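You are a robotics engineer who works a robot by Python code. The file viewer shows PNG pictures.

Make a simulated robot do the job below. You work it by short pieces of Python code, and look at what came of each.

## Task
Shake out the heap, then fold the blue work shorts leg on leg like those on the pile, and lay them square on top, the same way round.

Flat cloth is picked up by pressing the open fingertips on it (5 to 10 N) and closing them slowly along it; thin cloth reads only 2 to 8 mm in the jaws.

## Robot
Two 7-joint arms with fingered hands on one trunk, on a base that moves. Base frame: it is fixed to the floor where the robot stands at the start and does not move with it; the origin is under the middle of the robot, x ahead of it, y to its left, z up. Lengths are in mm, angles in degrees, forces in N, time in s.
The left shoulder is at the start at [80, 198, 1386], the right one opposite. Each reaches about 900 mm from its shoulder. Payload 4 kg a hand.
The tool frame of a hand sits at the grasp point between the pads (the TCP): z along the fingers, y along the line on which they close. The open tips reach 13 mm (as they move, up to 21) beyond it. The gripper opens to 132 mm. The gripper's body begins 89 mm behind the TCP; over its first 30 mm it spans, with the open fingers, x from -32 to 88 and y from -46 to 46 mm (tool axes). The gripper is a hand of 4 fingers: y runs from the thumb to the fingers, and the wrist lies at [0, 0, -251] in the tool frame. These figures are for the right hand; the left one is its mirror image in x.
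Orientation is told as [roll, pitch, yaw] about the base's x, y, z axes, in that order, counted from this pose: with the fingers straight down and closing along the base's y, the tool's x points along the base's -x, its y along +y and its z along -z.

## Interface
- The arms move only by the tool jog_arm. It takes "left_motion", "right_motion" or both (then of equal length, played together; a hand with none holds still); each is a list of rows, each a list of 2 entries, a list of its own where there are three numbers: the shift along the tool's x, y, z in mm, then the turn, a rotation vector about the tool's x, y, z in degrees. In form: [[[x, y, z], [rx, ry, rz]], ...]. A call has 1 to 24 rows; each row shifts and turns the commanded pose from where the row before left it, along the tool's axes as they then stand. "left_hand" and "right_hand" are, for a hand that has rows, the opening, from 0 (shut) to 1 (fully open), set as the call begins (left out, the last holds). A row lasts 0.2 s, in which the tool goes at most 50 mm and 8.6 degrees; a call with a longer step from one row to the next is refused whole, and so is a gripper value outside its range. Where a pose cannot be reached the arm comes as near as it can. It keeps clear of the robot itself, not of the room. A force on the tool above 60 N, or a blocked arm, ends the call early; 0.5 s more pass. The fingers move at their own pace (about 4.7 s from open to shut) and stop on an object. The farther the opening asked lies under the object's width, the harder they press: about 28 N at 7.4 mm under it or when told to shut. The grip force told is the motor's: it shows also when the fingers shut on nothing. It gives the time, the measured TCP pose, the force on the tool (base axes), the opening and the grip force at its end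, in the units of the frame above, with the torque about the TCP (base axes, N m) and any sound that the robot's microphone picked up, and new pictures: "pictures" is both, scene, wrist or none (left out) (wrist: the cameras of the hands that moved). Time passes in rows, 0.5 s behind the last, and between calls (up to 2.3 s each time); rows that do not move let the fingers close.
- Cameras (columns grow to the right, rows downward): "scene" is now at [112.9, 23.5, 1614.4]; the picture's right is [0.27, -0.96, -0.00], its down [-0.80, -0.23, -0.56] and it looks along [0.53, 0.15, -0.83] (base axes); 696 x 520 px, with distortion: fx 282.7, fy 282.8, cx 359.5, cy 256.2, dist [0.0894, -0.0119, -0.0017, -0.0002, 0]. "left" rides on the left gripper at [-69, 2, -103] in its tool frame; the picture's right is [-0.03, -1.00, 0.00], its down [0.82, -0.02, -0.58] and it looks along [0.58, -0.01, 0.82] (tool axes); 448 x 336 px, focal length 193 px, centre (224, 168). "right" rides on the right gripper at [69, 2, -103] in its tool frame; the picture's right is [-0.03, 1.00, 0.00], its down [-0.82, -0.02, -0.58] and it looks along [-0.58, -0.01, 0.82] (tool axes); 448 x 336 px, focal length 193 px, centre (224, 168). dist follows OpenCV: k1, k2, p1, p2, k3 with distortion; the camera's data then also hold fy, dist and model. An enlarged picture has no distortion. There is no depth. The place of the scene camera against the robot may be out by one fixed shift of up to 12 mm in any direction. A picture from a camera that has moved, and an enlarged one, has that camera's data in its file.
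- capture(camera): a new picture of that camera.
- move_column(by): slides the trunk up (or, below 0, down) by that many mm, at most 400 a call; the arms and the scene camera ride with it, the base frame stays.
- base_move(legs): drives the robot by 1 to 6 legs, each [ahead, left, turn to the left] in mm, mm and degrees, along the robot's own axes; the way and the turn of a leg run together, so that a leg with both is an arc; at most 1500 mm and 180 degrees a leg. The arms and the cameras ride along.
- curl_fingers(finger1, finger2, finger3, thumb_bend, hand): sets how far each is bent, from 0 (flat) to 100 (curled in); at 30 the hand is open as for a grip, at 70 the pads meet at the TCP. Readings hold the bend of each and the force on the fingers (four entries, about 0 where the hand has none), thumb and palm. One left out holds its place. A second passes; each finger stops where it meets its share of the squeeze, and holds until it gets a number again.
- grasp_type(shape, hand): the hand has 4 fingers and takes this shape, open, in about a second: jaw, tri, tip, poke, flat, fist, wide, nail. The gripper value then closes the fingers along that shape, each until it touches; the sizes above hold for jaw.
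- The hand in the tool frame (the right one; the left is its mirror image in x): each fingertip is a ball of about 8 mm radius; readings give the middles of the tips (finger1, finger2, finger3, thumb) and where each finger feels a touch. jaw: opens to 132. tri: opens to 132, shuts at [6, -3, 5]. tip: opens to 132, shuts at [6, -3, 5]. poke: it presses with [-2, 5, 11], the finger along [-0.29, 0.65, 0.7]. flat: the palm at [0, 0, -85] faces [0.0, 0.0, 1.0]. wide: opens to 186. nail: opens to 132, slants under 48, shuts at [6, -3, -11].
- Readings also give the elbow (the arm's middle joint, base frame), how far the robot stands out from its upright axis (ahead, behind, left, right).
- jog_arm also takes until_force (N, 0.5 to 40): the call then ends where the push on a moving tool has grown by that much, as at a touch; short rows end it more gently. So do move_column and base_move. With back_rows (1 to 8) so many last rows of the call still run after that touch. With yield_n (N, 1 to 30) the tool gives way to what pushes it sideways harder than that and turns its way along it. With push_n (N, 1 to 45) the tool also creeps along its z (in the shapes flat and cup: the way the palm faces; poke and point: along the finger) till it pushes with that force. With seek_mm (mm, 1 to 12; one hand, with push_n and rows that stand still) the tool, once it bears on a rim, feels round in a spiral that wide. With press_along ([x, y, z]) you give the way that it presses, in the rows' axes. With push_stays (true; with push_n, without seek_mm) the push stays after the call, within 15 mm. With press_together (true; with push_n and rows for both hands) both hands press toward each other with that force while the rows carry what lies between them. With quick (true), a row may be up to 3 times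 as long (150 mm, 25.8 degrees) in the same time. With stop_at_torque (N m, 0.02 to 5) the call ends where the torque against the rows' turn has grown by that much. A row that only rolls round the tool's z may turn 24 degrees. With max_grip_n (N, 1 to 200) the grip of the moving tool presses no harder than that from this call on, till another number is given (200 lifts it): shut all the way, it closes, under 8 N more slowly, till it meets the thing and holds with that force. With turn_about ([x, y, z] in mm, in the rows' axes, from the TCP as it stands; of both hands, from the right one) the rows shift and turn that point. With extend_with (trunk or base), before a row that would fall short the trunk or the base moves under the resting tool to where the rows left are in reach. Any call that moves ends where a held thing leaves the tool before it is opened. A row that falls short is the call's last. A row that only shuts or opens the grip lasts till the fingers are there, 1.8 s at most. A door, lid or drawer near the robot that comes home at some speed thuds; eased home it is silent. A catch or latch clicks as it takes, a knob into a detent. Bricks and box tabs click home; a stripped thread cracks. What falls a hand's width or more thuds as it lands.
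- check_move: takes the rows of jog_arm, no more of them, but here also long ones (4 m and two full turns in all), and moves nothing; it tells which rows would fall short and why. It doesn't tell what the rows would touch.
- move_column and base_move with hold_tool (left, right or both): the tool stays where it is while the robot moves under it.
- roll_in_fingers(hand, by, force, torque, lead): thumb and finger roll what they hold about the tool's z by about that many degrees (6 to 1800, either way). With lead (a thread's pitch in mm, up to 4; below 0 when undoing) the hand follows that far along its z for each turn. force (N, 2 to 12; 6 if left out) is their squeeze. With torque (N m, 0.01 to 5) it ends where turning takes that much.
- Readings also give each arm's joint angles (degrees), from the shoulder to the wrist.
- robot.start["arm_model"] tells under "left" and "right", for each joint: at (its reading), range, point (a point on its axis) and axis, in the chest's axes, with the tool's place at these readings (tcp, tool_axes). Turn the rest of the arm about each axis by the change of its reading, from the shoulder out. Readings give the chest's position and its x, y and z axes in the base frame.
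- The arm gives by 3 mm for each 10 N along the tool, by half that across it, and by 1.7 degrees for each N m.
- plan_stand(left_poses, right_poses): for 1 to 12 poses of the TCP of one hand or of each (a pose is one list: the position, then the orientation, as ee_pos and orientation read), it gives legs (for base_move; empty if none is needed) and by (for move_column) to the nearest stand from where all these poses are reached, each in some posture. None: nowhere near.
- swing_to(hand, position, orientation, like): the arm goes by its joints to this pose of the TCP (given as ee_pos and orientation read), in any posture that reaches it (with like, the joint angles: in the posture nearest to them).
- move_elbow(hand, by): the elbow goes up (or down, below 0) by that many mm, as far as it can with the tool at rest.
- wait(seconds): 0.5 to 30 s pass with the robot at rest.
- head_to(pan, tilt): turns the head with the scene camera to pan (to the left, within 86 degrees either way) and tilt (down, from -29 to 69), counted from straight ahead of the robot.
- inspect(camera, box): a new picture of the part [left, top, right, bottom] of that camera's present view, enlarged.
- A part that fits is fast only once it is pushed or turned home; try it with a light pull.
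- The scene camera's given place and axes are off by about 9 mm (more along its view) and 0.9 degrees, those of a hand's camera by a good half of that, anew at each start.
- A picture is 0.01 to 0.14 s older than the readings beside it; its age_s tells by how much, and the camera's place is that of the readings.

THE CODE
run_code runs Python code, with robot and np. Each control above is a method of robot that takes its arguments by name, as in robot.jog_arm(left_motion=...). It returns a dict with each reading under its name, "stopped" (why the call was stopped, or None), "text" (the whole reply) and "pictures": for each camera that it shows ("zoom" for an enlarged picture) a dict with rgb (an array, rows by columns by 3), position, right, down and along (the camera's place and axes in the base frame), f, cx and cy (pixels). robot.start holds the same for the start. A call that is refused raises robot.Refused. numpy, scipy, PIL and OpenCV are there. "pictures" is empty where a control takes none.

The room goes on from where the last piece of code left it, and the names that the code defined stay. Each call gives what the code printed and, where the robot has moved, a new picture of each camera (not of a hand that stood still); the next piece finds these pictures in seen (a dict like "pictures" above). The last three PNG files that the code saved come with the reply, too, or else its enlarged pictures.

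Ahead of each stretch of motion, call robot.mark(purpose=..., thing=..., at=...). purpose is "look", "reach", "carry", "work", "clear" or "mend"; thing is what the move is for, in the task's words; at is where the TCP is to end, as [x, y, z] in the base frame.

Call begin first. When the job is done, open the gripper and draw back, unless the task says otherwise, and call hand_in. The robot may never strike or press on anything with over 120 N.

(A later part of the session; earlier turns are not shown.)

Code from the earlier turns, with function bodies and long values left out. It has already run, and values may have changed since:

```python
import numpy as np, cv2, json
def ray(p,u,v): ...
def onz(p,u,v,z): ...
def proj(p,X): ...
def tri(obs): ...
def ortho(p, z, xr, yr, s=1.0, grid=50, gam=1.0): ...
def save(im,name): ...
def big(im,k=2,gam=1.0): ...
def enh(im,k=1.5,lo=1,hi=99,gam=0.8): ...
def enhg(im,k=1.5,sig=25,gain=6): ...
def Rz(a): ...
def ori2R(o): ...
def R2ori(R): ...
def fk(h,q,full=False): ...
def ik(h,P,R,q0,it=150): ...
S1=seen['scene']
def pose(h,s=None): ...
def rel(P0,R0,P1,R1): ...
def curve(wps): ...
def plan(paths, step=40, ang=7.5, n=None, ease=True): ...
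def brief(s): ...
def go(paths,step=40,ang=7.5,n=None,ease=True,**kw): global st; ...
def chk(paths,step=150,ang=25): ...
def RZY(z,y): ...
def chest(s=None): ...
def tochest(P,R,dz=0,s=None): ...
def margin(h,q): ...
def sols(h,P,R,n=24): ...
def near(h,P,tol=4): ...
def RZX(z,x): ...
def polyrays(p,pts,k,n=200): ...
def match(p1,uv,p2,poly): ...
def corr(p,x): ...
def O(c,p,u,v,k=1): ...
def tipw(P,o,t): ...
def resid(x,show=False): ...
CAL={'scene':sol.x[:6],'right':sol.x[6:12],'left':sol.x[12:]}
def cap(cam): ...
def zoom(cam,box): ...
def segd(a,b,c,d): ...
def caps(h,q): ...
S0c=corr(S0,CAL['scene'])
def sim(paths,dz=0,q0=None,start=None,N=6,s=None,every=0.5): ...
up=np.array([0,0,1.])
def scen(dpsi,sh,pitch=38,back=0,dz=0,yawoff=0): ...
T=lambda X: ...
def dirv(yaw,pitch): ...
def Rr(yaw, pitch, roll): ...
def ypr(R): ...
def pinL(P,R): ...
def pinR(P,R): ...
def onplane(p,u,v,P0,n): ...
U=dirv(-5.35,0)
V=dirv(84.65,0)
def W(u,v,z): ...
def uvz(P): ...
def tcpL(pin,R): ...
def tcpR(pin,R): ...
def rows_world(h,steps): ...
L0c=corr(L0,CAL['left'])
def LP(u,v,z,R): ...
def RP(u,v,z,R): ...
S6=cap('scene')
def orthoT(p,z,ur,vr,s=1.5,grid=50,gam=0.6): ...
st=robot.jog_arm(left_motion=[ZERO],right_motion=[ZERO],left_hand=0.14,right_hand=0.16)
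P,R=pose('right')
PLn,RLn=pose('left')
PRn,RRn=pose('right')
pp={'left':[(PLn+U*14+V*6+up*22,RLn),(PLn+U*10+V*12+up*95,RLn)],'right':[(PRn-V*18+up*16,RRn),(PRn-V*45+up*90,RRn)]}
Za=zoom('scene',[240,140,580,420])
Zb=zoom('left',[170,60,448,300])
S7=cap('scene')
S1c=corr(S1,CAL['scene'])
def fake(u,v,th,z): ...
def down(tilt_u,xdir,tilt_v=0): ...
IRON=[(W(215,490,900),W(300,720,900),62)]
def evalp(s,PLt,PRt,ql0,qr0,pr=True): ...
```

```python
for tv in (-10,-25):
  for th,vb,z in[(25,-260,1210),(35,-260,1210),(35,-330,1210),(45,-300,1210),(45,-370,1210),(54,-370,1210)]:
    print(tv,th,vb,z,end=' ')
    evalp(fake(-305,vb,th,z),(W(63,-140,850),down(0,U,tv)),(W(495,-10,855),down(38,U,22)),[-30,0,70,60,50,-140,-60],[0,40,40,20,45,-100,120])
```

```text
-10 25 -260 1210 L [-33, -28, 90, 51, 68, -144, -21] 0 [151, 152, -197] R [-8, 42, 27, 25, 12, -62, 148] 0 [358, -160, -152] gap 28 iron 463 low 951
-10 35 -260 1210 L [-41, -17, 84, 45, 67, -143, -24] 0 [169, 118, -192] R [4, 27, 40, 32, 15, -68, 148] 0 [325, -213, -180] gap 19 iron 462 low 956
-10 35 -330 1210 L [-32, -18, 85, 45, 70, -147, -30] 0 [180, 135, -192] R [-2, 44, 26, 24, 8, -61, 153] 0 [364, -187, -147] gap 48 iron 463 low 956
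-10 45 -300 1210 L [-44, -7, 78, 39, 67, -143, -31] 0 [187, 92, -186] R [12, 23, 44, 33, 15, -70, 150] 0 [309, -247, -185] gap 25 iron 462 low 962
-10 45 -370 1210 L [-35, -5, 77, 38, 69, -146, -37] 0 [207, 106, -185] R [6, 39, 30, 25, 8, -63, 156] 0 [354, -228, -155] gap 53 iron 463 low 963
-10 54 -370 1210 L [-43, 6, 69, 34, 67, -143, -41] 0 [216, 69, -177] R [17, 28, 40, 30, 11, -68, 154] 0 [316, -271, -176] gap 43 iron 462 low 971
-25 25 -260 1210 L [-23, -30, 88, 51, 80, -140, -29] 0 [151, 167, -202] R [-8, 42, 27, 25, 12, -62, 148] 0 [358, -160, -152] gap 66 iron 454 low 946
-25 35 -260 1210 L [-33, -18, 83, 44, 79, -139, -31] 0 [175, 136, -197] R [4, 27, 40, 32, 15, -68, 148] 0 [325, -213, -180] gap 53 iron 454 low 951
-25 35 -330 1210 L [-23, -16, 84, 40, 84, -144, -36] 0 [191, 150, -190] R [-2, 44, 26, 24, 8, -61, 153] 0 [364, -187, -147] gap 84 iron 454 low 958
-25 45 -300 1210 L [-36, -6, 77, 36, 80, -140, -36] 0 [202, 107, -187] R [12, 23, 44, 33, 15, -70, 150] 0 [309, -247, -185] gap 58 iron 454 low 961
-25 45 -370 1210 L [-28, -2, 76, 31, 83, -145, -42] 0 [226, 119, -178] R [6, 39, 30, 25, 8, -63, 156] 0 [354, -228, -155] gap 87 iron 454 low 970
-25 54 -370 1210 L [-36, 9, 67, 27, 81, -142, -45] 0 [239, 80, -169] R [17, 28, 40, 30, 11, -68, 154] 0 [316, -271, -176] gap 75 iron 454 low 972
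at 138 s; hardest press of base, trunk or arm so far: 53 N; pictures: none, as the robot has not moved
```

```python
sF=fake(-303,112,33,st['chest position'][2])
def via_chest(P,R,sfrom,sto):
    p,r=tochest(P,R,0,sfrom);c,C=chest(sto);return c+C@p,C@r
RN=down(0,U);RF=down(27,U)
hovL=(W(60,425,935),RN);hovR=(W(492,322,842)-RF[:,2]*100,RF)
tL=via_chest(*hovL,sF,st);tR=via_chest(*hovR,sF,st)
print(uvz(tL[0]),uvz(tR[0]))
pp={'left':[tL],'right':[tR]}
sim(pp,every=0.25)
def leg(u,v,th):
    x,y,h=st['robot x, y, heading'];P=W(u,v,0);dth=(-5.35+th)-h
    d=Rz(-h)@(P-[x,y,0]);a=np.radians(dth)
    k=1 if abs(a)<1e-6 else (a/2)/np.sin(a/2)
    d=Rz(-dth/2)@d*k
    return [float(d[0]),float(d[1]),float(dth)]
print(leg(-303,112,33));chk(pp)
```

```text
[177.09494449 160.27889158 933.0781313 ] [ 446.46463592 -135.50891581  928.02005014]
0.00  l [6, 61, 23, 24, 39, -106, 25] el[394, 229, -65] r [11, 40, 52, 11, 66, -100, 86] el[349, -249, -88] gap 265 up1-up1 low 975
0.50  l [-1, 21, 63, 38, 69, -149, 2] el[310, 193, -137] r [4, 27, 67, 14, 38, -95, 119] el[319, -216, -100] gap 265 up1-up1 low 969
1.00  l [-19, -13, 95, 41, 74, -164, -30] el[204, 155, -152] ERR25 r [-3, 36, 61, 7, 15, -99, 155] el[340, -185, -77] gap 132 fore-fore low 962
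[-0.8713476278239914, 19.67297803259807, 32.75]
left hand would fall short: row 5 (row 5: joint 3, 6 at its end (1 is at the shoulder); short by 44.0 mm and 14.0 degrees; the last pose is in reach with the trunk moved by 50.0 mm; with extend_with the robot looks for a place from which the rows are in reach)
left fingertips at the last pose, as now bent (base frame): [[629.0, 139.0, 930.0], [658.0, 118.0, 929.0], [679.0, 144.0, 929.0], [650.0, 166.0, 929.0]]
right fingertips at the last pose, as now bent (base frame): [[898.0, -202.0, 931.0], [873.0, -182.0, 915.0], [897.0, -152.0, 915.0], [922.0, -172.0, 931.0]]
at 138 s; hardest press of base, trunk or arm so far: 53 N; pictures: scene
```

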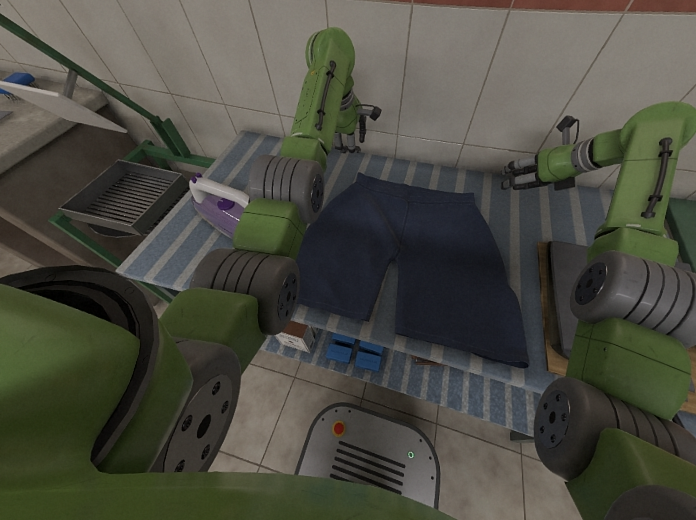

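```python
def RLt(tu,tv): return down(tu,U,tv)
for z,th,vb,ft in[(1260,33,130,33),(1300,33,140,36),(1300,38,110,35),(1330,38,120,40)]:
    print('---',z,th,vb)
    s=fake(-303,vb,th,z)
    ql,qr=evalp(s,(W(60,425,935),RN),(W(492,322,846)-down(ft,U)[:,2]*100,down(ft,U)),[-20,-10,80,50,60,-140,-40],[0,40,40,20,10,-90,140])
    ql,qr=evalp(s,(W(63,428,835),RN),(W(495,322,846),down(ft,U)),ql,qr)
    for tu,tv in[(10,-20),(20,-10),(15,-35)]:
        evalp(s,(W(63,315,1045),RLt(tu,tv)),(W(495,257,958),down(ft,U)),ql,qr)
    s2=fake(-303,vb-460,th+19,z)
    evalp(s2,(W(63,-140,850),down(0,U,-20)),(W(495,-10,855),down(42,U,22)),ql,qr)
```

```text
--- 1260 33 130
L [-21, -18, 91, 42, 67, -156, -35] 0 [191, 154, -173] R [-3, 19, 57, 30, 9, -94, 154] 0 [305, -185, -166] gap 115 iron 83 low 1025
L [-21, -14, 66, 56, 54, -139, -49] 0 [185, 157, -237] R [0, 38, 31, 20, 0, -72, 148] 0 [352, -198, -159] gap 133 iron 56 low 961
L [-23, -23, 95, 60, 100, -164, -8] 20 [175, 156, -172] R [6, 25, 55, 27, 13, -92, 144] 0 [320, -223, -145] gap 116 iron 178 low 1026
L [-30, -29, 95, 71, 83, -161, -12] 0 [154, 154, -182] R [6, 25, 55, 27, 13, -92, 144] 0 [320, -223, -145] gap 111 iron 186 low 1016
L [-15, -23, 95, 56, 116, -163, -7] 0 [181, 170, -172] R [6, 25, 55, 27, 13, -92, 144] 0 [320, -223, -145] gap 118 iron 184 low 1026
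L [-41, 3, 62, 39, 71, -135, -45] 0 [210, 82, -208] R [17, 20, 41, 32, 5, -58, 152] 0 [290, -261, -208] gap 51 iron 458 low 976
--- 1300 33 140
L [-22, -18, 83, 49, 61, -149, -40] 0 [184, 154, -200] R [-3, 13, 55, 34, 4, -86, 153] 0 [284, -186, -196] gap 107 iron 83 low 1038
L [-22, -14, 60, 57, 48, -131, -53] 0 [178, 157, -252] R [0, 35, 28, 21, -6, -64, 148] 0 [342, -200, -181] gap 127 iron 56 low 986
L [-25, -25, 95, 56, 95, -161, -12] 0 [170, 155, -175] R [6, 19, 54, 30, 8, -84, 142] 0 [302, -223, -173] gap 111 iron 185 low 1063
L [-32, -36, 94, 72, 67, -143, -28] 0 [134, 163, -193] R [6, 19, 54, 30, 8, -84, 142] 0 [302, -223, -173] gap 103 iron 186 low 1045
L [-16, -29, 95, 56, 100, -147, -24] 0 [163, 173, -182] R [6, 19, 54, 30, 8, -84, 142] 0 [302, -223, -173] gap 116 iron 184 low 1056
L [-42, 3, 55, 41, 65, -127, -51] 0 [205, 82, -225] R [18, 20, 37, 31, 3, -51, 151] 0 [287, -264, -218] gap 54 iron 458 low 976
--- 1300 38 110
L [-23, -11, 78, 45, 60, -148, -45] 0 [206, 142, -197] R [0, 14, 54, 33, 4, -88, 155] 0 [289, -198, -191] gap 113 iron 83 low 1041
L [-23, -7, 56, 54, 47, -130, -58] 0 [200, 145, -248] R [4, 36, 27, 20, -5, -65, 150] 0 [344, -216, -178] gap 134 iron 56 low 990
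L [-26, -19, 95, 48, 93, -159, -19] 0 [185, 146, -163] R [10, 19, 55, 29, 8, -86, 144] 0 [302, -236, -171] gap 119 iron 185 low 1067
L [-31, -29, 92, 67, 69, -144, -32] 0 [150, 154, -190] R [10, 19, 55, 29, 8, -86, 144] 0 [302, -236, -171] gap 112 iron 186 low 1048
L [-17, -21, 95, 45, 101, -148, -29] 0 [184, 165, -169] R [10, 19, 55, 29, 8, -86, 144] 0 [302, -236, -171] gap 125 iron 184 low 1067
L [-43, 10, 50, 37, 65, -127, -56] 0 [220, 64, -216] R [21, 21, 36, 30, 2, -51, 152] 0 [286, -278, -216] gap 59 iron 458 low 976
--- 1330 38 120
L [-25, -11, 72, 49, 56, -142, -48] 0 [199, 142, -214] R [-1, 7, 52, 38, -4, -79, 155] 0 [263, -195, -220] gap 100 iron 83 low 1048
L [-24, -6, 52, 53, 43, -123, -61] 0 [196, 144, -257] R [4, 32, 25, 22, -14, -57, 153] 0 [330, -214, -200] gap 124 iron 56 low 981
L [-27, -22, 94, 49, 83, -148, -29] 0 [174, 149, -174] R [10, 12, 54, 34, 2, -77, 143] 0 [280, -232, -198] gap 111 iron 186 low 1070
L [-33, -30, 86, 71, 64, -138, -35] 0 [142, 156, -209] R [10, 12, 54, 34, 2, -77, 143] 0 [280, -232, -198] gap 103 iron 186 low 1059
L [-19, -24, 91, 49, 95, -142, -34] 0 [175, 165, -185] R [10, 12, 54, 34, 2, -77, 143] 0 [280, -232, -198] gap 117 iron 185 low 1070
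L [-44, 11, 45, 37, 61, -121, -59] 0 [217, 63, -227] R [22, 22, 33, 28, 0, -46, 151] 0 [284, -281, -222] gap 61 iron 458 low 976
at 138 s; hardest press of base, trunk or arm so far: 53 N; pictures: none, as the robot has not moved
```

```python
robot.mark(purpose='reach',thing='blue work shorts (left hem and waist corners)',at=W(63,428,835).tolist())
st=robot.move_column(by=110);brief(st)
sF=fake(-303,110,38,st['chest position'][2])
RF=down(34,U)
hovL=(W(60,422,930),RN);hovR=(W(492,322,846)-RF[:,2]*100,RF)
tL=via_chest(*hovL,sF,st);tR=via_chest(*hovR,sF,st)
pp={'left':[tL],'right':[tR]}
sim(pp,every=0.5);r=chk(pp,step=50,ang=10)
if 'every row is in reach' in r:
    go(pp,step=38,ang=8,left_hand=0.28,right_hand=0.28)
    if not st['stopped']:
        lg=leg(-303,110,38);print(lg)
        st=robot.base_move(legs=[lg]);brief(st)
        print(uvz(pose('left')[0]),uvz(pose('right')[0]))
```

```text
t 139.8 stopped None chest z 1190.3 base [177.0, 120.9, -5.1]
left [979.3, 295.9, 955.2] [20.0, -1.9, -98.6] F [0.5, 0.0, -1.1] w 18.9 grip 0.1 [0.1, 0.1, 0.0, 0.0, 0.1, 0.0] q [5.7, 61.0, 24.2, 23.4, 39.4, -107.9, 26.4]
right [908.3, -122.8, 950.3] [-20.3, 35.0, -165.4] F [0.1, 0.0, -2.5] w 22.0 grip 0.0 [0.0, 0.1, 0.0, 0.1, 0.0, 0.1] q [10.7, 40.4, 52.8, 10.6, 66.6, -101.7, 87.3]
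['right hand out of reach, approached as far as the arm can: row 1', 'hardest press of base, trunk or arm so far: 53 N', 'stops so far: 3']
0.00  l [6, 62, 23, 23, 39, -107, 26] el[395, 229, -57] r [11, 41, 52, 11, 67, -101, 87] el[349, -249, -82] gap 265 up1-up1 low 986
0.50  l [-3, 22, 63, 38, 68, -148, 1] el[312, 184, -134] r [6, 18, 75, 18, 37, -94, 119] el[295, -222, -116] gap 265 up1-up1 low 966
1.00  l [-24, -6, 95, 30, 74, -164, -30] el[217, 136, -133] ERR11 r [0, 18, 74, 16, 9, -97, 155] el[298, -199, -115] gap 112 wr-fore low 959
left hand would fall short: row 13 (row 13: joint 3, 6 at its end (1 is at the shoulder); short by 22.0 mm and 7.0 degrees; the last pose is in reach with the trunk moved by 50.0 mm; with extend_with the robot looks for a place from which the rows are in reach)
left fingertips at the last pose, as now bent (base frame): [[629.0, 100.0, 923.0], [656.0, 76.0, 923.0], [679.0, 101.0, 923.0], [652.0, 126.0, 923.0]]
right fingertips at the last pose, as now bent (base frame): [[860.0, -255.0, 932.0], [838.0, -235.0, 912.0], [864.0, -207.0, 912.0], [886.0, -227.0, 932.0]]
at 140 s; hardest press of base, trunk or arm so far: 53 N; pictures: scene, right, left
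```

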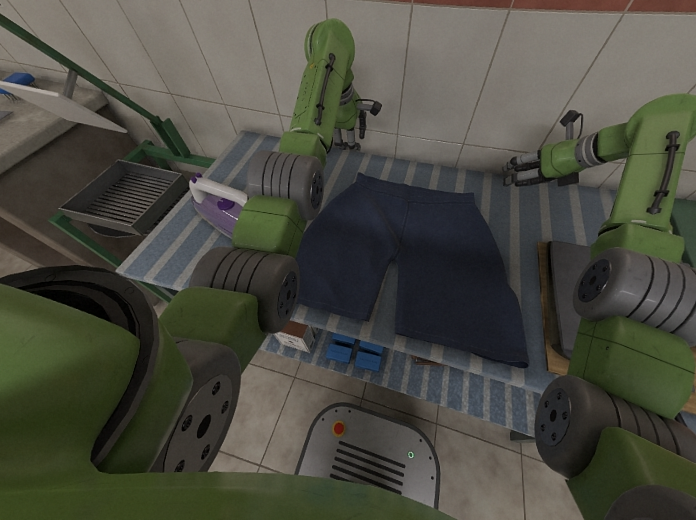

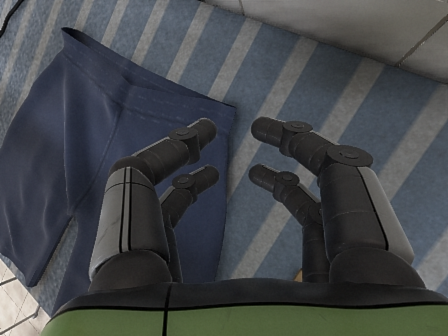

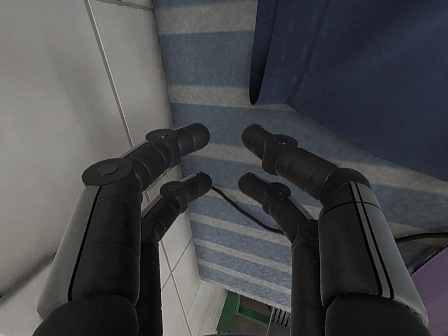

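```python
sF=fake(-303,110,38,st['chest position'][2])
hovL=(W(60,422,885),RN);hovR=(W(470,322,893),RF)
tL=via_chest(*hovL,sF,st);tR=via_chest(*hovR,sF,st)
pp={'left':[tL],'right':[tR]}
print(uvz(tR[0]))
sim(pp,every=0.5);r=chk(pp,step=50,ang=10)
if 'every row is in reach' in r:
    go(pp,step=38,ang=8,left_hand=0.28,right_hand=0.28)
    if not st['stopped']:
        st=robot.move_column(by=110);brief(st)
```

```text
[ 443.28443956 -212.19249899  889.94883976]
0.00  l [6, 62, 23, 23, 39, -107, 26] el[395, 229, -57] r [11, 41, 52, 11, 67, -101, 87] el[349, -249, -82] gap 265 up1-up1 low 986
0.50  l [-3, 21, 60, 41, 65, -145, -2] el[309, 184, -149] r [7, 21, 69, 18, 36, -90, 116] el[305, -227, -119] gap 265 up1-up1 low 963
1.00  l [-24, -9, 86, 40, 74, -164, -30] el[213, 138, -166] r [3, 26, 63, 14, 6, -89, 152] el[320, -209, -120] gap 127 fore-fore low 932
every row is in reach
left fingertips at the last pose, as now bent (base frame): [[629.0, 100.0, 878.0], [656.0, 76.0, 878.0], [679.0, 101.0, 878.0], [652.0, 126.0, 878.0]]
right fingertips at the last pose, as now bent (base frame): [[885.0, -278.0, 896.0], [863.0, -258.0, 876.0], [889.0, -230.0, 876.0], [911.0, -250.0, 896.0]]
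t 144.3 stopped None chest z 1193.1 base [177.0, 120.9, -5.1]
left [654.1, 100.2, 883.1] [0.0, -0.2, 136.8] F [1.0, 0.3, -0.2] w 37.8 grip 0.0 [0.1, 0.1, 0.0, 0.0, 0.1, 0.0] q [-23.9, -8.6, 86.0, 40.4, 73.1, -162.8, -31.0]
right [884.8, -252.8, 890.2] [0.2, 33.9, 137.0] F [-0.2, 1.2, -1.0] w 37.8 grip 0.1 [0.1, 0.0, 0.1, 0.0, 0.1, 0.0] q [2.5, 25.4, 58.0, 21.4, 7.7, -91.6, 152.4]
["left joints allow a turn about the tool's z of: [140.0, -210.0]", "right joints allow a turn about the tool's z of: [20.0, -320.0]", 'hardest press of base, trunk or arm so far: 53 N', 'stops so far: 3']
t 146.2 stopped None chest z 1299.4 base [177.0, 120.9, -5.1]
left [654.5, 100.7, 991.9] [-0.1, -0.2, 136.9] F [-0.6, 0.0, -1.8] w 37.8 grip 0.1 [0.0, 0.0, 0.0, 0.0, 0.0, 0.0] q [-23.8, -9.6, 89.9, 36.0, 68.6, -157.9, -35.5]
right [885.5, -252.0, 999.4] [0.2, 33.9, 137.0] F [-1.6, 2.3, -1.2] w 37.8 grip 0.0 [0.1, 0.1, 0.1, 0.0, 0.1, 0.0] q [2.4, 25.6, 59.1, 19.8, 7.5, -91.3, 152.4]
['hardest press of base, trunk or arm so far: 53 N', 'stops so far: 3']
at 146 s; hardest press of base, trunk or arm so far: 53 N; pictures: scene, right, left
```

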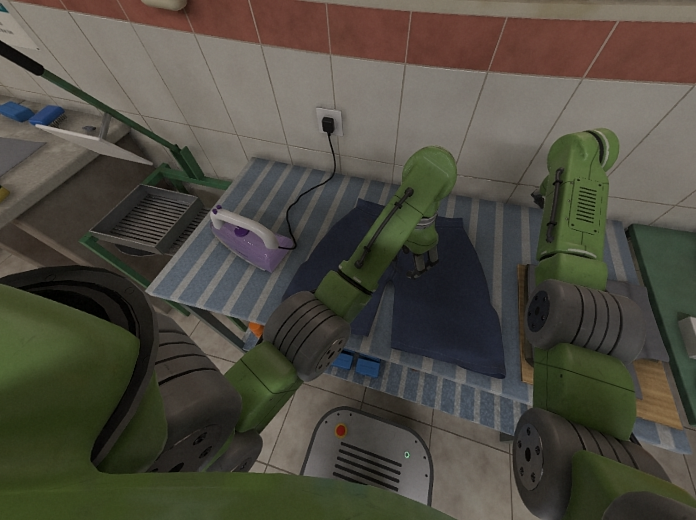

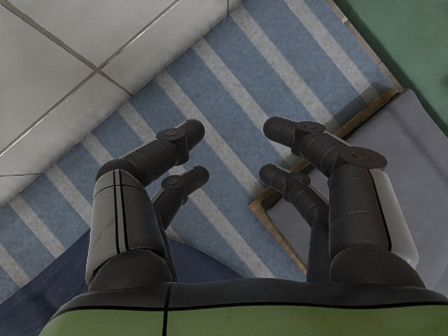

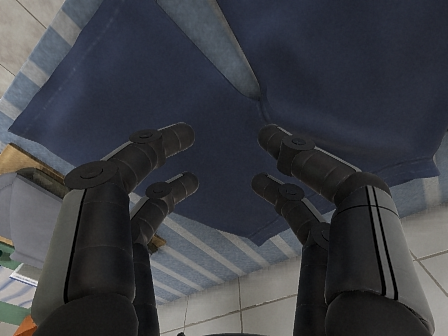

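```python
S8=cap('scene');L8=cap('left')
Zs=zoom('scene',[380,195,530,395]);Zl=zoom('left',[0,0,448,270])
a=orthoT(Zs,828,(0,560),(-200,200),1.6);b=orthoT(L8,828,(0,560),(-200,360),1.6)
save(np.hstack([a,b]),'a.png')
lg=leg(-303,110,38);print(lg)
st=robot.base_move(legs=[lg]);brief(st)
print(uvz(pose('left')[0]),uvz(pose('right')[0]),uvz(np.r_[st['robot x, y, heading'][:2],0]))
```

```text
[-0.6797151323674276, 17.85690144480374, 37.75]
t 148.5 stopped None chest z 1299.3 base [172.1, 140.0, 32.7]
left [563.3, 414.2, 992.3] [0.1, -0.2, 174.4] F [1.3, 3.1, -1.6] w 37.8 grip 0.1 [0.0, 0.1, 0.1, 0.1, 0.1, 0.0] q [-23.8, -9.5, 90.2, 35.8, 68.8, -158.0, -35.4]
right [961.5, 275.2, 999.7] [0.2, 33.9, 174.6] F [-1.9, 0.9, -0.7] w 37.8 grip 0.1 [0.0, 0.0, 0.1, 0.0, 0.0, 0.1] q [2.5, 25.5, 59.3, 19.9, 7.6, -91.5, 152.4]
['hardest press of base, trunk or arm so far: 53 N', 'stops so far: 3']
[ 60.64588288 421.69160163 992.3       ] [470.07149695 320.42508915 999.7       ] [-303.28366964  112.21080934    0.        ]
at 148 s; hardest press of base, trunk or arm so far: 53 N; pictures: scene, right, left, a.png
```

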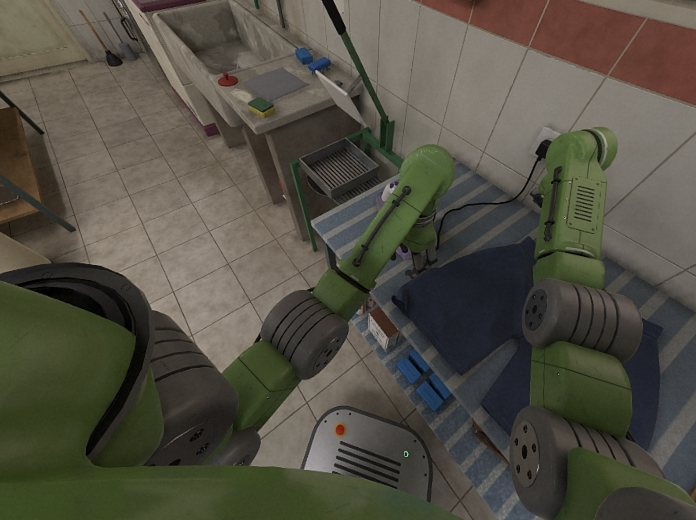

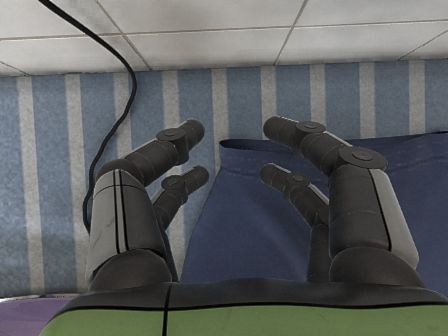

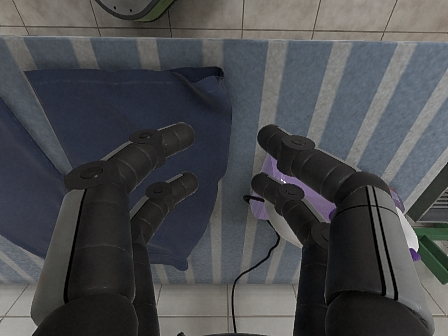

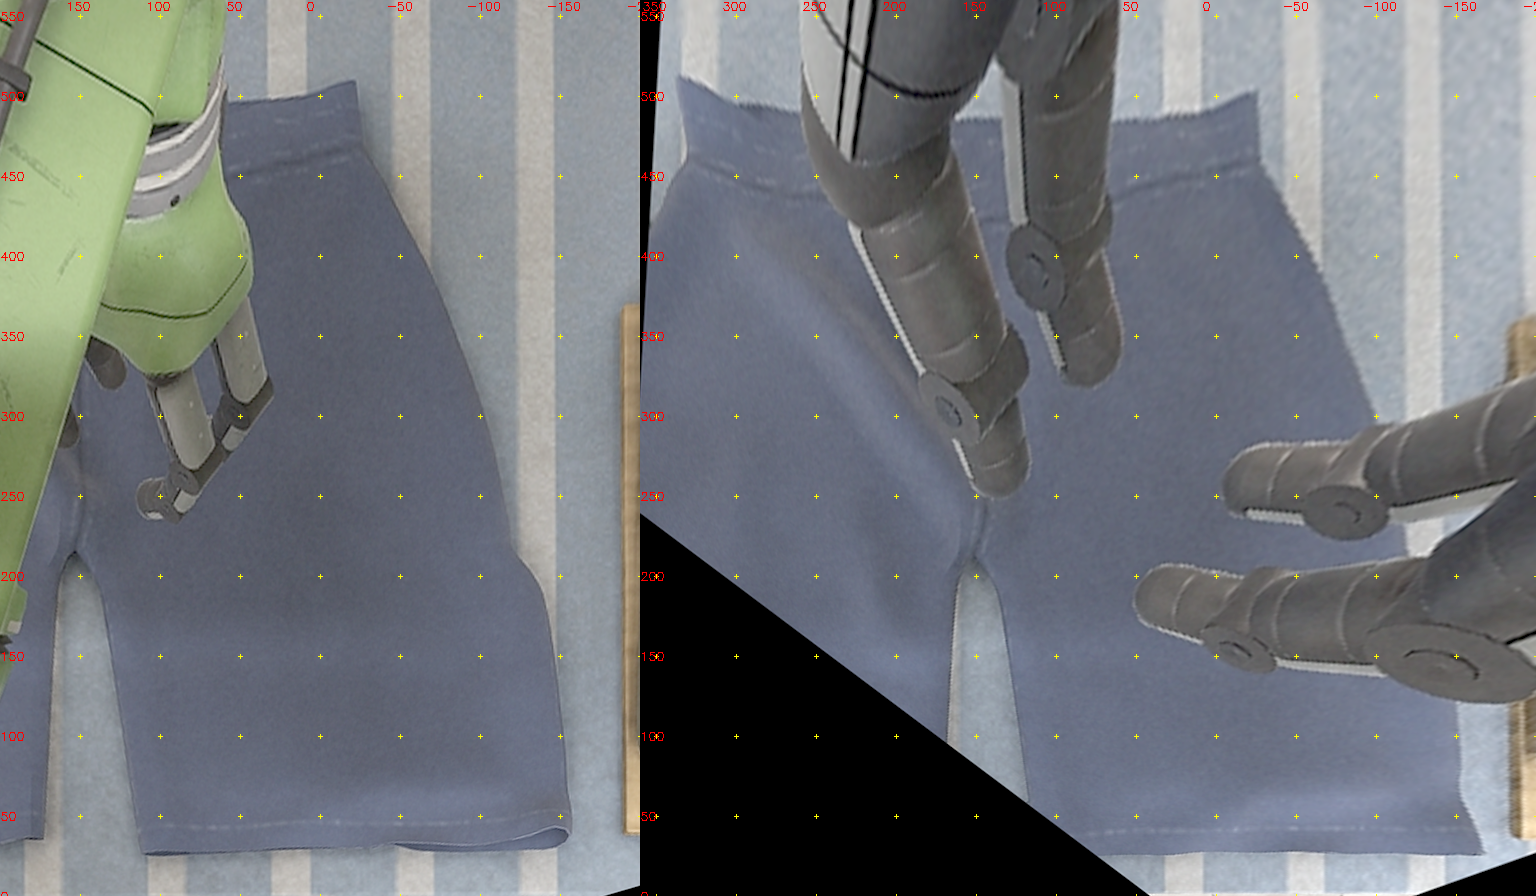

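```python
S9=cap('scene');L9=cap('left');R9=cap('right')
Zl=zoom('left',[150,45,270,160]);save(enh(Zl['rgb'],2.7,0.5,85,0.7),'a.png')
Zs=zoom('scene',[380,255,460,335]);save(enh(Zs['rgb'],1.7,0.5,85,0.7),'b.png')
save(np.hstack([orthoT(L9,828,(0,560),(120,520),1.6),orthoT(R9,828,(0,560),(120,520),1.6)]),'c.png')
```

```text
at 148 s; hardest press of base, trunk or arm so far: 53 N; pictures: a.png, b.png, c.png
```

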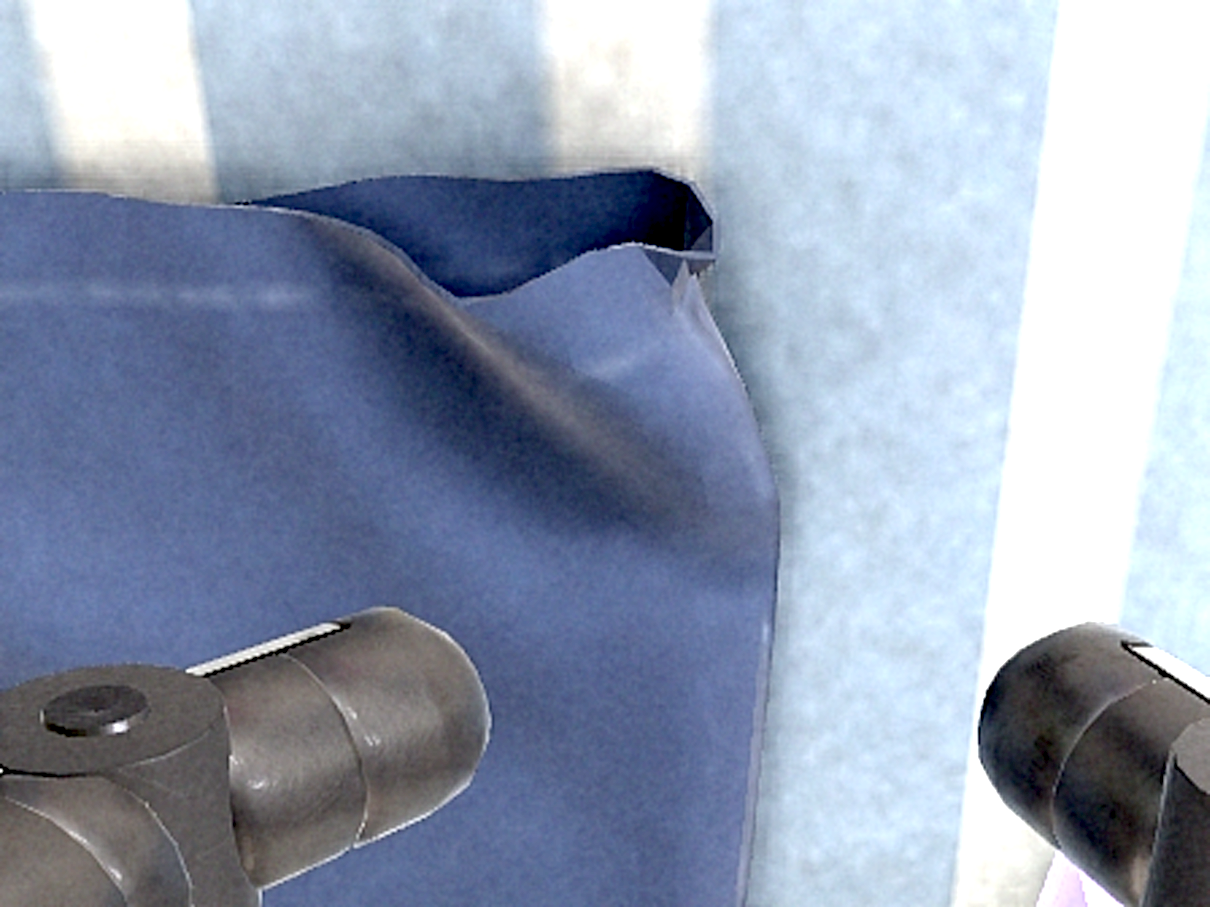

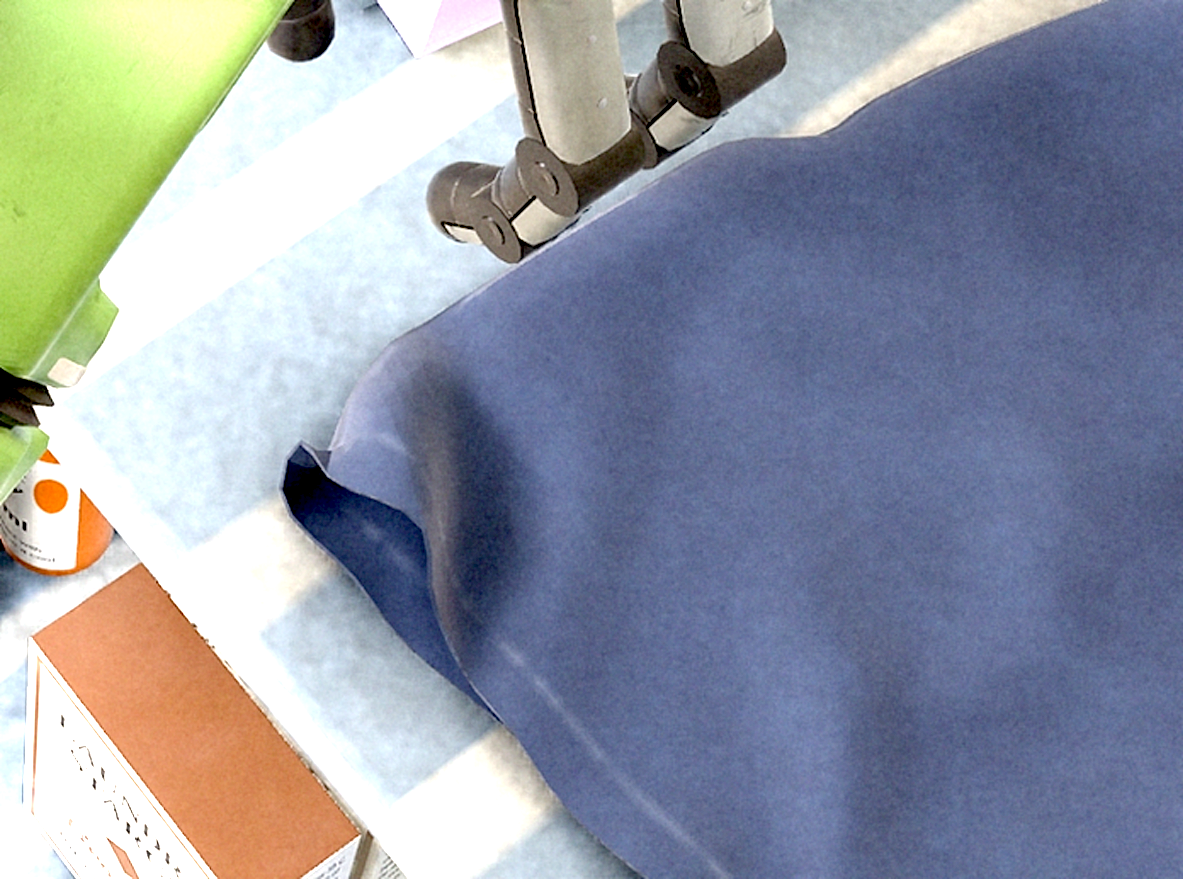

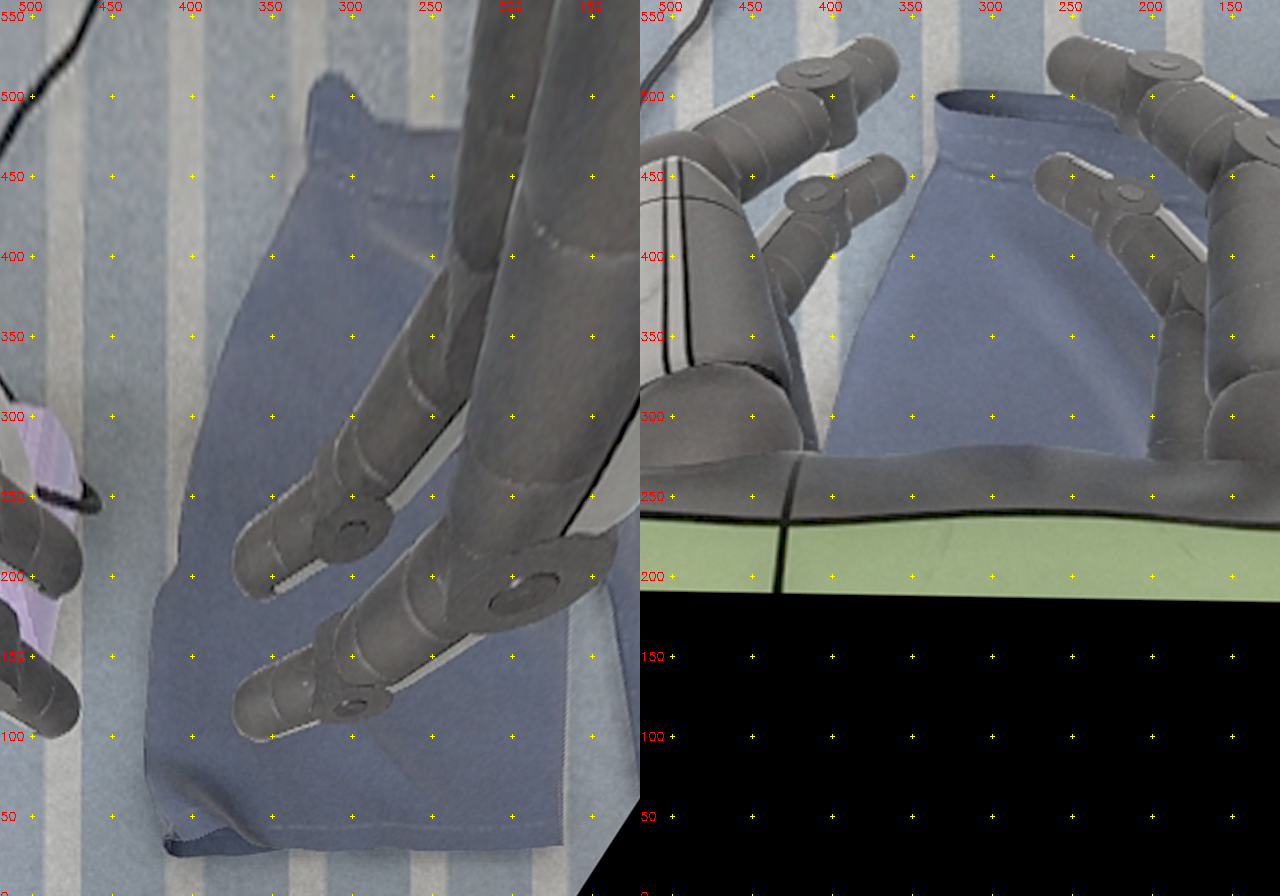

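```python
print({k:(v if not isinstance(v,(dict,str)) else '...') for k,v in st.items()})
ps=cap('scene'); pl=cap('left'); pr=cap('right')
from PIL import Image
Image.fromarray(ps['rgb']).resize((1392,1040),Image.LANCZOS).save('a_scene.png')
Image.fromarray(pl['rgb']).resize((896,672),Image.LANCZOS).save('a_left.png')
Image.fromarray(pr['rgb']).resize((896,672),Image.LANCZOS).save('a_right.png')
```

```text
{'stopped': None, 'text': '...', 'time': 148.5, 'left_ee_pos': [563.3, 414.2, 992.3], 'left_orientation': [0.1, -0.2, 174.4], 'left_ft_force': [1.3, 3.1, -1.6], 'left_moment': [-0.56, 0.24, -0.18], 'left_gripper_width': 37.8, 'left_finger_force': 0.1, 'left_shape': '...', 'left_bend': [59.0, 59.0, 59.0, 58.0], 'left_finger forces': [0.0, 0.1, 0.1, 0.1, 0.1, 0.0], 'left_fingertips': [[-17.6, 26.7, 4.3], [17.7, 26.2, 5.3], [17.3, -26.3, 4.6], [-19.2, -26.6, 4.9]], 'left_joint angles': [-23.8, -9.5, 90.2, 35.8, 68.8, -158.0, -35.4], 'left_elbow': [274.0, 370.0, 1142.0], 'right_ee_pos': [961.5, 275.2, 999.7], 'right_orientation': [0.2, 33.9, 174.6], 'right_ft_force': [-1.9, 0.9, -0.7], 'right_moment': [-0.5, -0.56, 0.05], 'right_gripper_width': 37.8, 'right_finger_force': 0.1, 'right_shape': '...', 'right_bend': [59.0, 59.0, 59.0, 59.0], 'right_finger forces': [0.0, 0.0, 0.1, 0.0, 0.0, 0.1], 'right_fingertips': [[17.3, 27.3, 4.7], [-18.2, 27.0, 4.6], [-18.5, -27.7, 5.5], [18.4, -27.0, 4.9]], 'right_joint angles': [2.5, 25.5, 59.3, 19.9, 7.6, -91.5, 152.4], 'right_elbow': [554.0, 136.0, 1169.0], 'trunk travel left (down, up)': [-709.0, 131.0], 'robot x, y, heading': [172.1, 140.0, 32.7], 'stands out': [780.0, 280.0, 290.0, 360.0], 'chest position': [174.9, 139.7, 1299.3], 'chest axes': [[0.8438, 0.5366, -0.0034], [-0.5366, 0.8438, 0.001], [0.0034, 0.0009, 1.0]], 'head pan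, tilt': [15.9, 56.2], 'hardest press of base, trunk or arm so far': '...', 'stops so far': 3, 'pictures': '...'}
at 148 s; hardest press of base, trunk or arm so far: 53 N; pictures: a_scene.png, a_left.png, a_right.png
```

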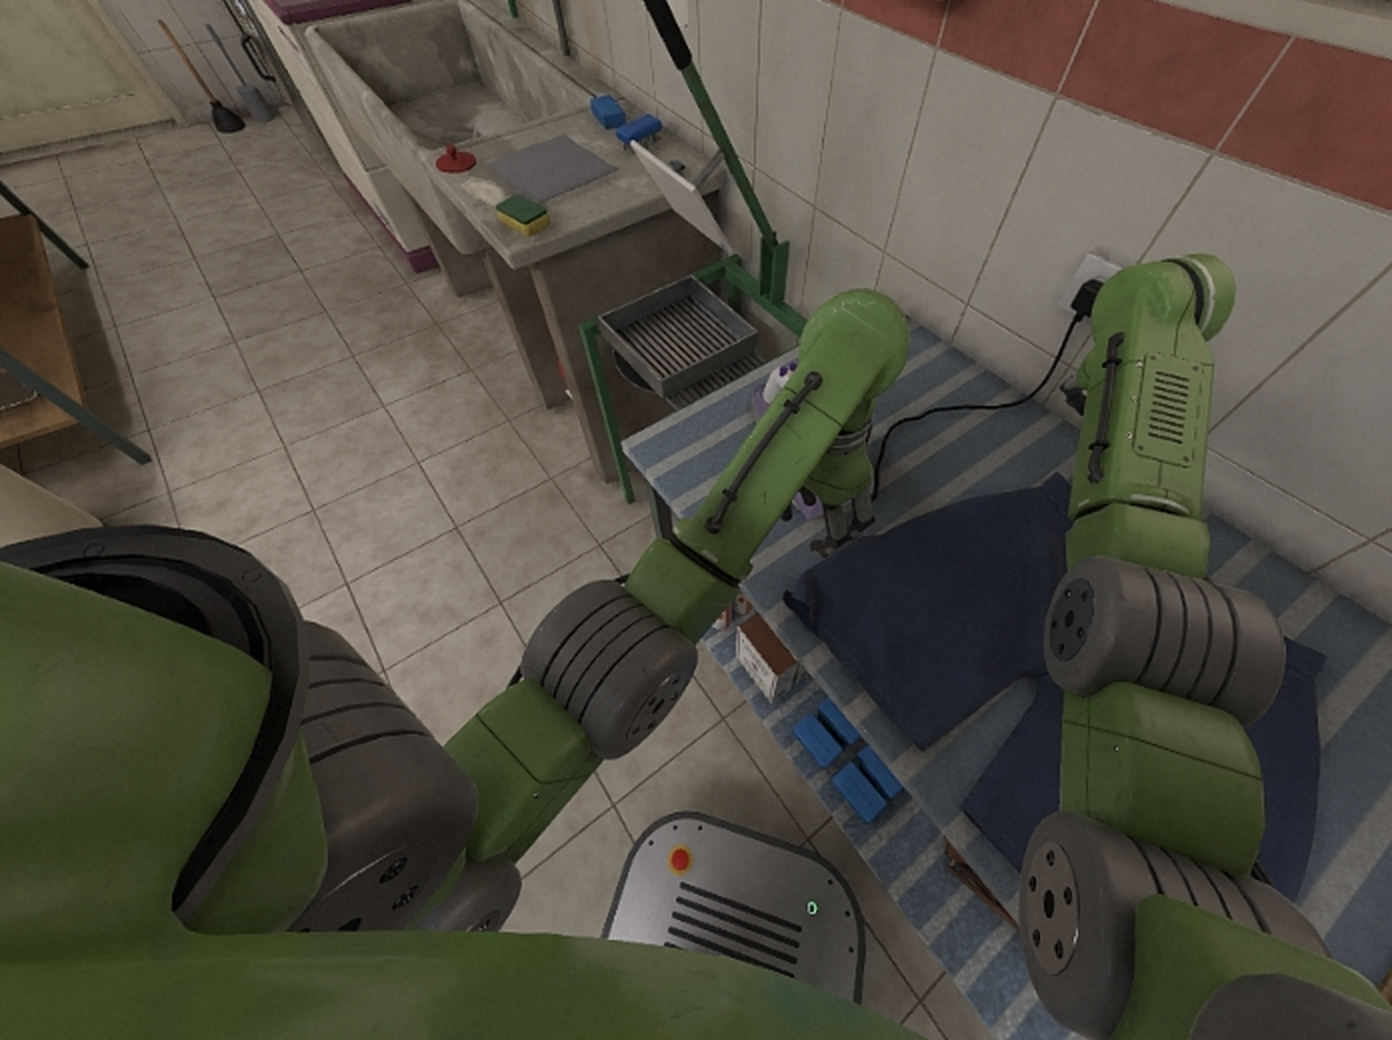

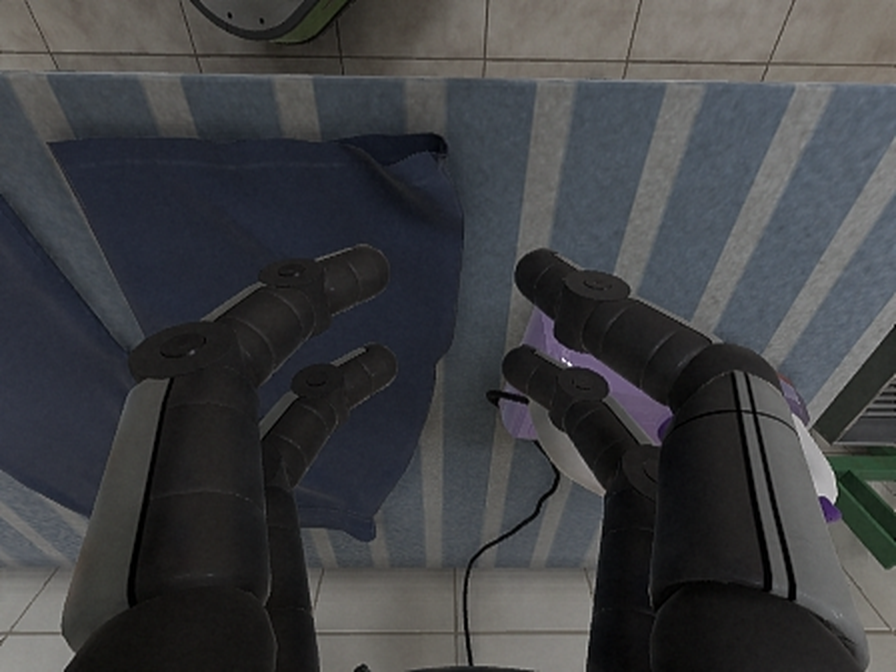

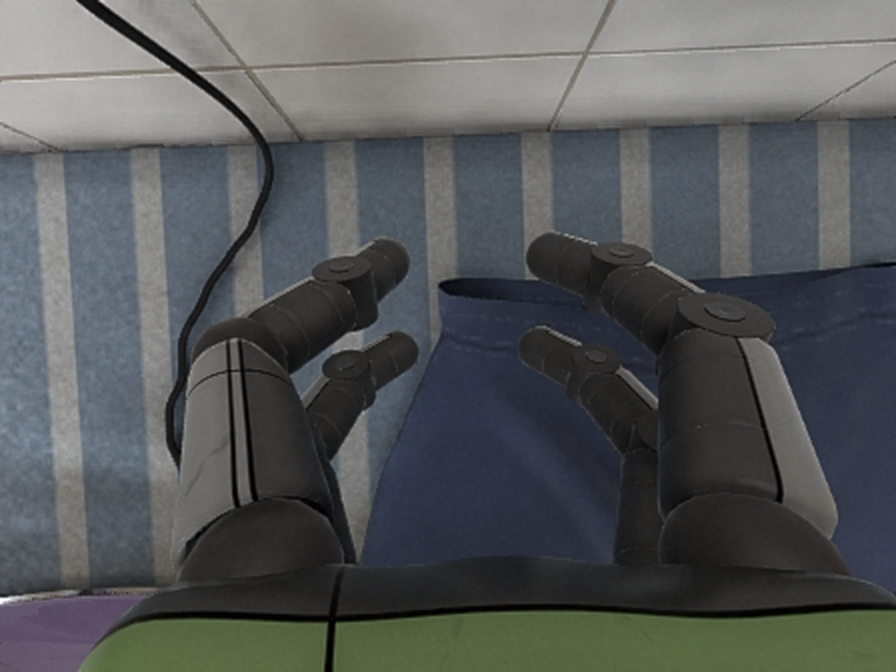

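```python
z1=zoom('left',[130,40,290,160])
save(enh(z1['rgb'],1.5),'z1.png')
z2=zoom('right',[170,100,330,220])
save(enh(z2['rgb'],1.5),'z2.png')
```

```text
at 148 s; hardest press of base, trunk or arm so far: 53 N; pictures: z1.png, z2.png
```

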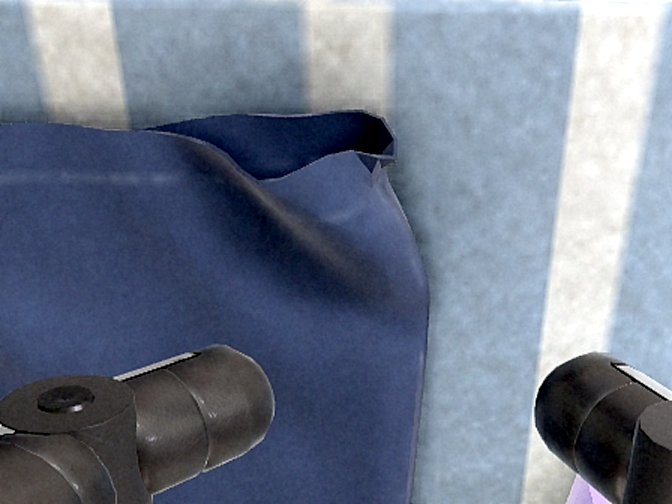

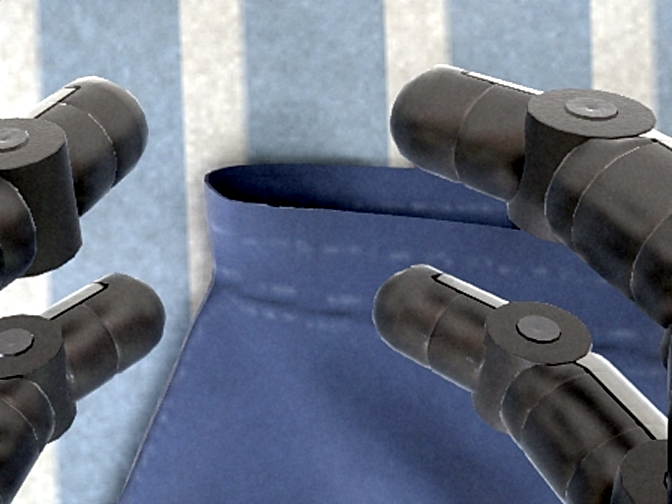

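```python
PN=W(65,414,838);PF=W(495,320,848)
for (xn,hn,xf,hf) in [(110,225,55,135),(60,235,30,145)]:
    print('---',xn,hn,xf,hf)
    q=sim({'left':[(PN,RN),(W(65,142+xn,822+hn),down(10,U,-20))],'right':[(PF,RF),(W(495,157+xf,822+hf+10),down(36,U,0))]},every=0.5)
```

```text
--- 110 225 55 135
0.00  l [-24, -9, 90, 36, 69, -158, -36] el[211, 139, -157] r [2, 26, 59, 20, 7, -91, 152] el[322, -208, -130] gap 128 wr-fore low 1042
0.50  l [-24, -7, 61, 54, 53, -139, -51] el[203, 142, -236] r [3, 31, 40, 17, -1, -73, 150] el[337, -213, -161] gap 125 fore-fore low 930
1.00  l [-25, -6, 55, 56, 48, -132, -55] el[198, 142, -251] r [4, 37, 30, 16, -5, -65, 150] el[348, -217, -166] gap 124 fore-fore low 890
1.50  l [-26, -14, 67, 57, 64, -138, -45] el[184, 147, -233] BODY r [7, 26, 44, 20, -1, -70, 146] el[320, -227, -176] gap 139 wr-fore low 916
2.00  l [-35, -20, 95, 51, 87, -153, -16] el[172, 132, -166] r [14, 11, 65, 28, 10, -85, 139] el[278, -246, -168] gap 84 wr-fore low 1007
--- 60 235 30 145
0.00  l [-24, -9, 90, 36, 69, -158, -36] el[211, 139, -157] r [2, 26, 59, 20, 7, -91, 152] el[322, -208, -130] gap 128 wr-fore low 1042
0.50  l [-24, -7, 61, 54, 53, -139, -51] el[203, 142, -236] r [3, 32, 40, 17, -1, -73, 150] el[337, -213, -161] gap 125 fore-fore low 929
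1.00  l [-25, -6, 55, 56, 48, -132, -55] el[198, 142, -251] r [4, 37, 30, 16, -5, -65, 150] el[348, -217, -166] gap 124 fore-fore low 890
1.33  l [-25, -11, 61, 58, 58, -135, -50] el[188, 146, -244] BODY r [6, 30, 38, 18, -2, -68, 147] el[331, -223, -174] gap 137 fore-fore low 903
1.50  l [-28, -15, 68, 58, 64, -138, -43] el[180, 144, -233] BODY r [8, 24, 45, 21, 0, -71, 145] el[315, -229, -178] gap 130 wr-fore low 920
2.00  l [-42, -18, 95, 50, 83, -151, -11] el[167, 117, -163] r [16, 8, 69, 29, 12, -86, 137] el[267, -253, -168] gap 50 wr-fore low 1017
at 148 s; hardest press of base, trunk or arm so far: 53 N; pictures: none, as the robot has not moved
```

```python
PN=W(66,413,843);PF=W(494,320,856)
robot.mark(purpose='reach',thing='blue work shorts (left hem corner and left waist corner)',at=W(66,413,836).round().tolist())
go({'left':[(PN,RN)],'right':[(PF,RF)]},step=35)
print(uvz(pose('left')[0]),uvz(pose('right')[0]))
pl=cap('left'); pr=cap('right')
save(enh(pl['rgb'],2),'z1.png');save(enh(pr['rgb'],2),'z2.png')
```

```text
t 150.3 stopped None chest z 1298.1 base [172.1, 140.0, 32.7]
left [566.9, 405.1, 843.0] [0.1, -0.1, 174.4] F [0.3, 2.0, -0.7] w 37.8 grip 0.0 [0.1, 0.1, 0.0, 0.0, 0.1, 0.1] q [-25.1, -9.0, 63.2, 48.7, 46.4, -129.0, -56.6]
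right [984.6, 273.0, 856.7] [0.2, 33.9, 174.6] F [0.5, 2.3, -0.8] w 37.8 grip 0.0 [0.1, 0.0, 0.0, 0.0, 0.1, 0.0] q [3.9, 35.7, 32.8, 15.6, -3.8, -66.9, 150.0]
["left joints allow a turn about the tool's z of: [130.0, -240.0]", "right joints allow a turn about the tool's z of: [20.0, -320.0]", 'hardest press of base, trunk or arm so far: 53 N', 'stops so far: 3']
[ 65.07867956 412.96690602 843.        ] [493.27599353 320.38850511 856.7       ]
at 150 s; hardest press of base, trunk or arm so far: 53 N; pictures: scene, right, left, z1.png, z2.png
```

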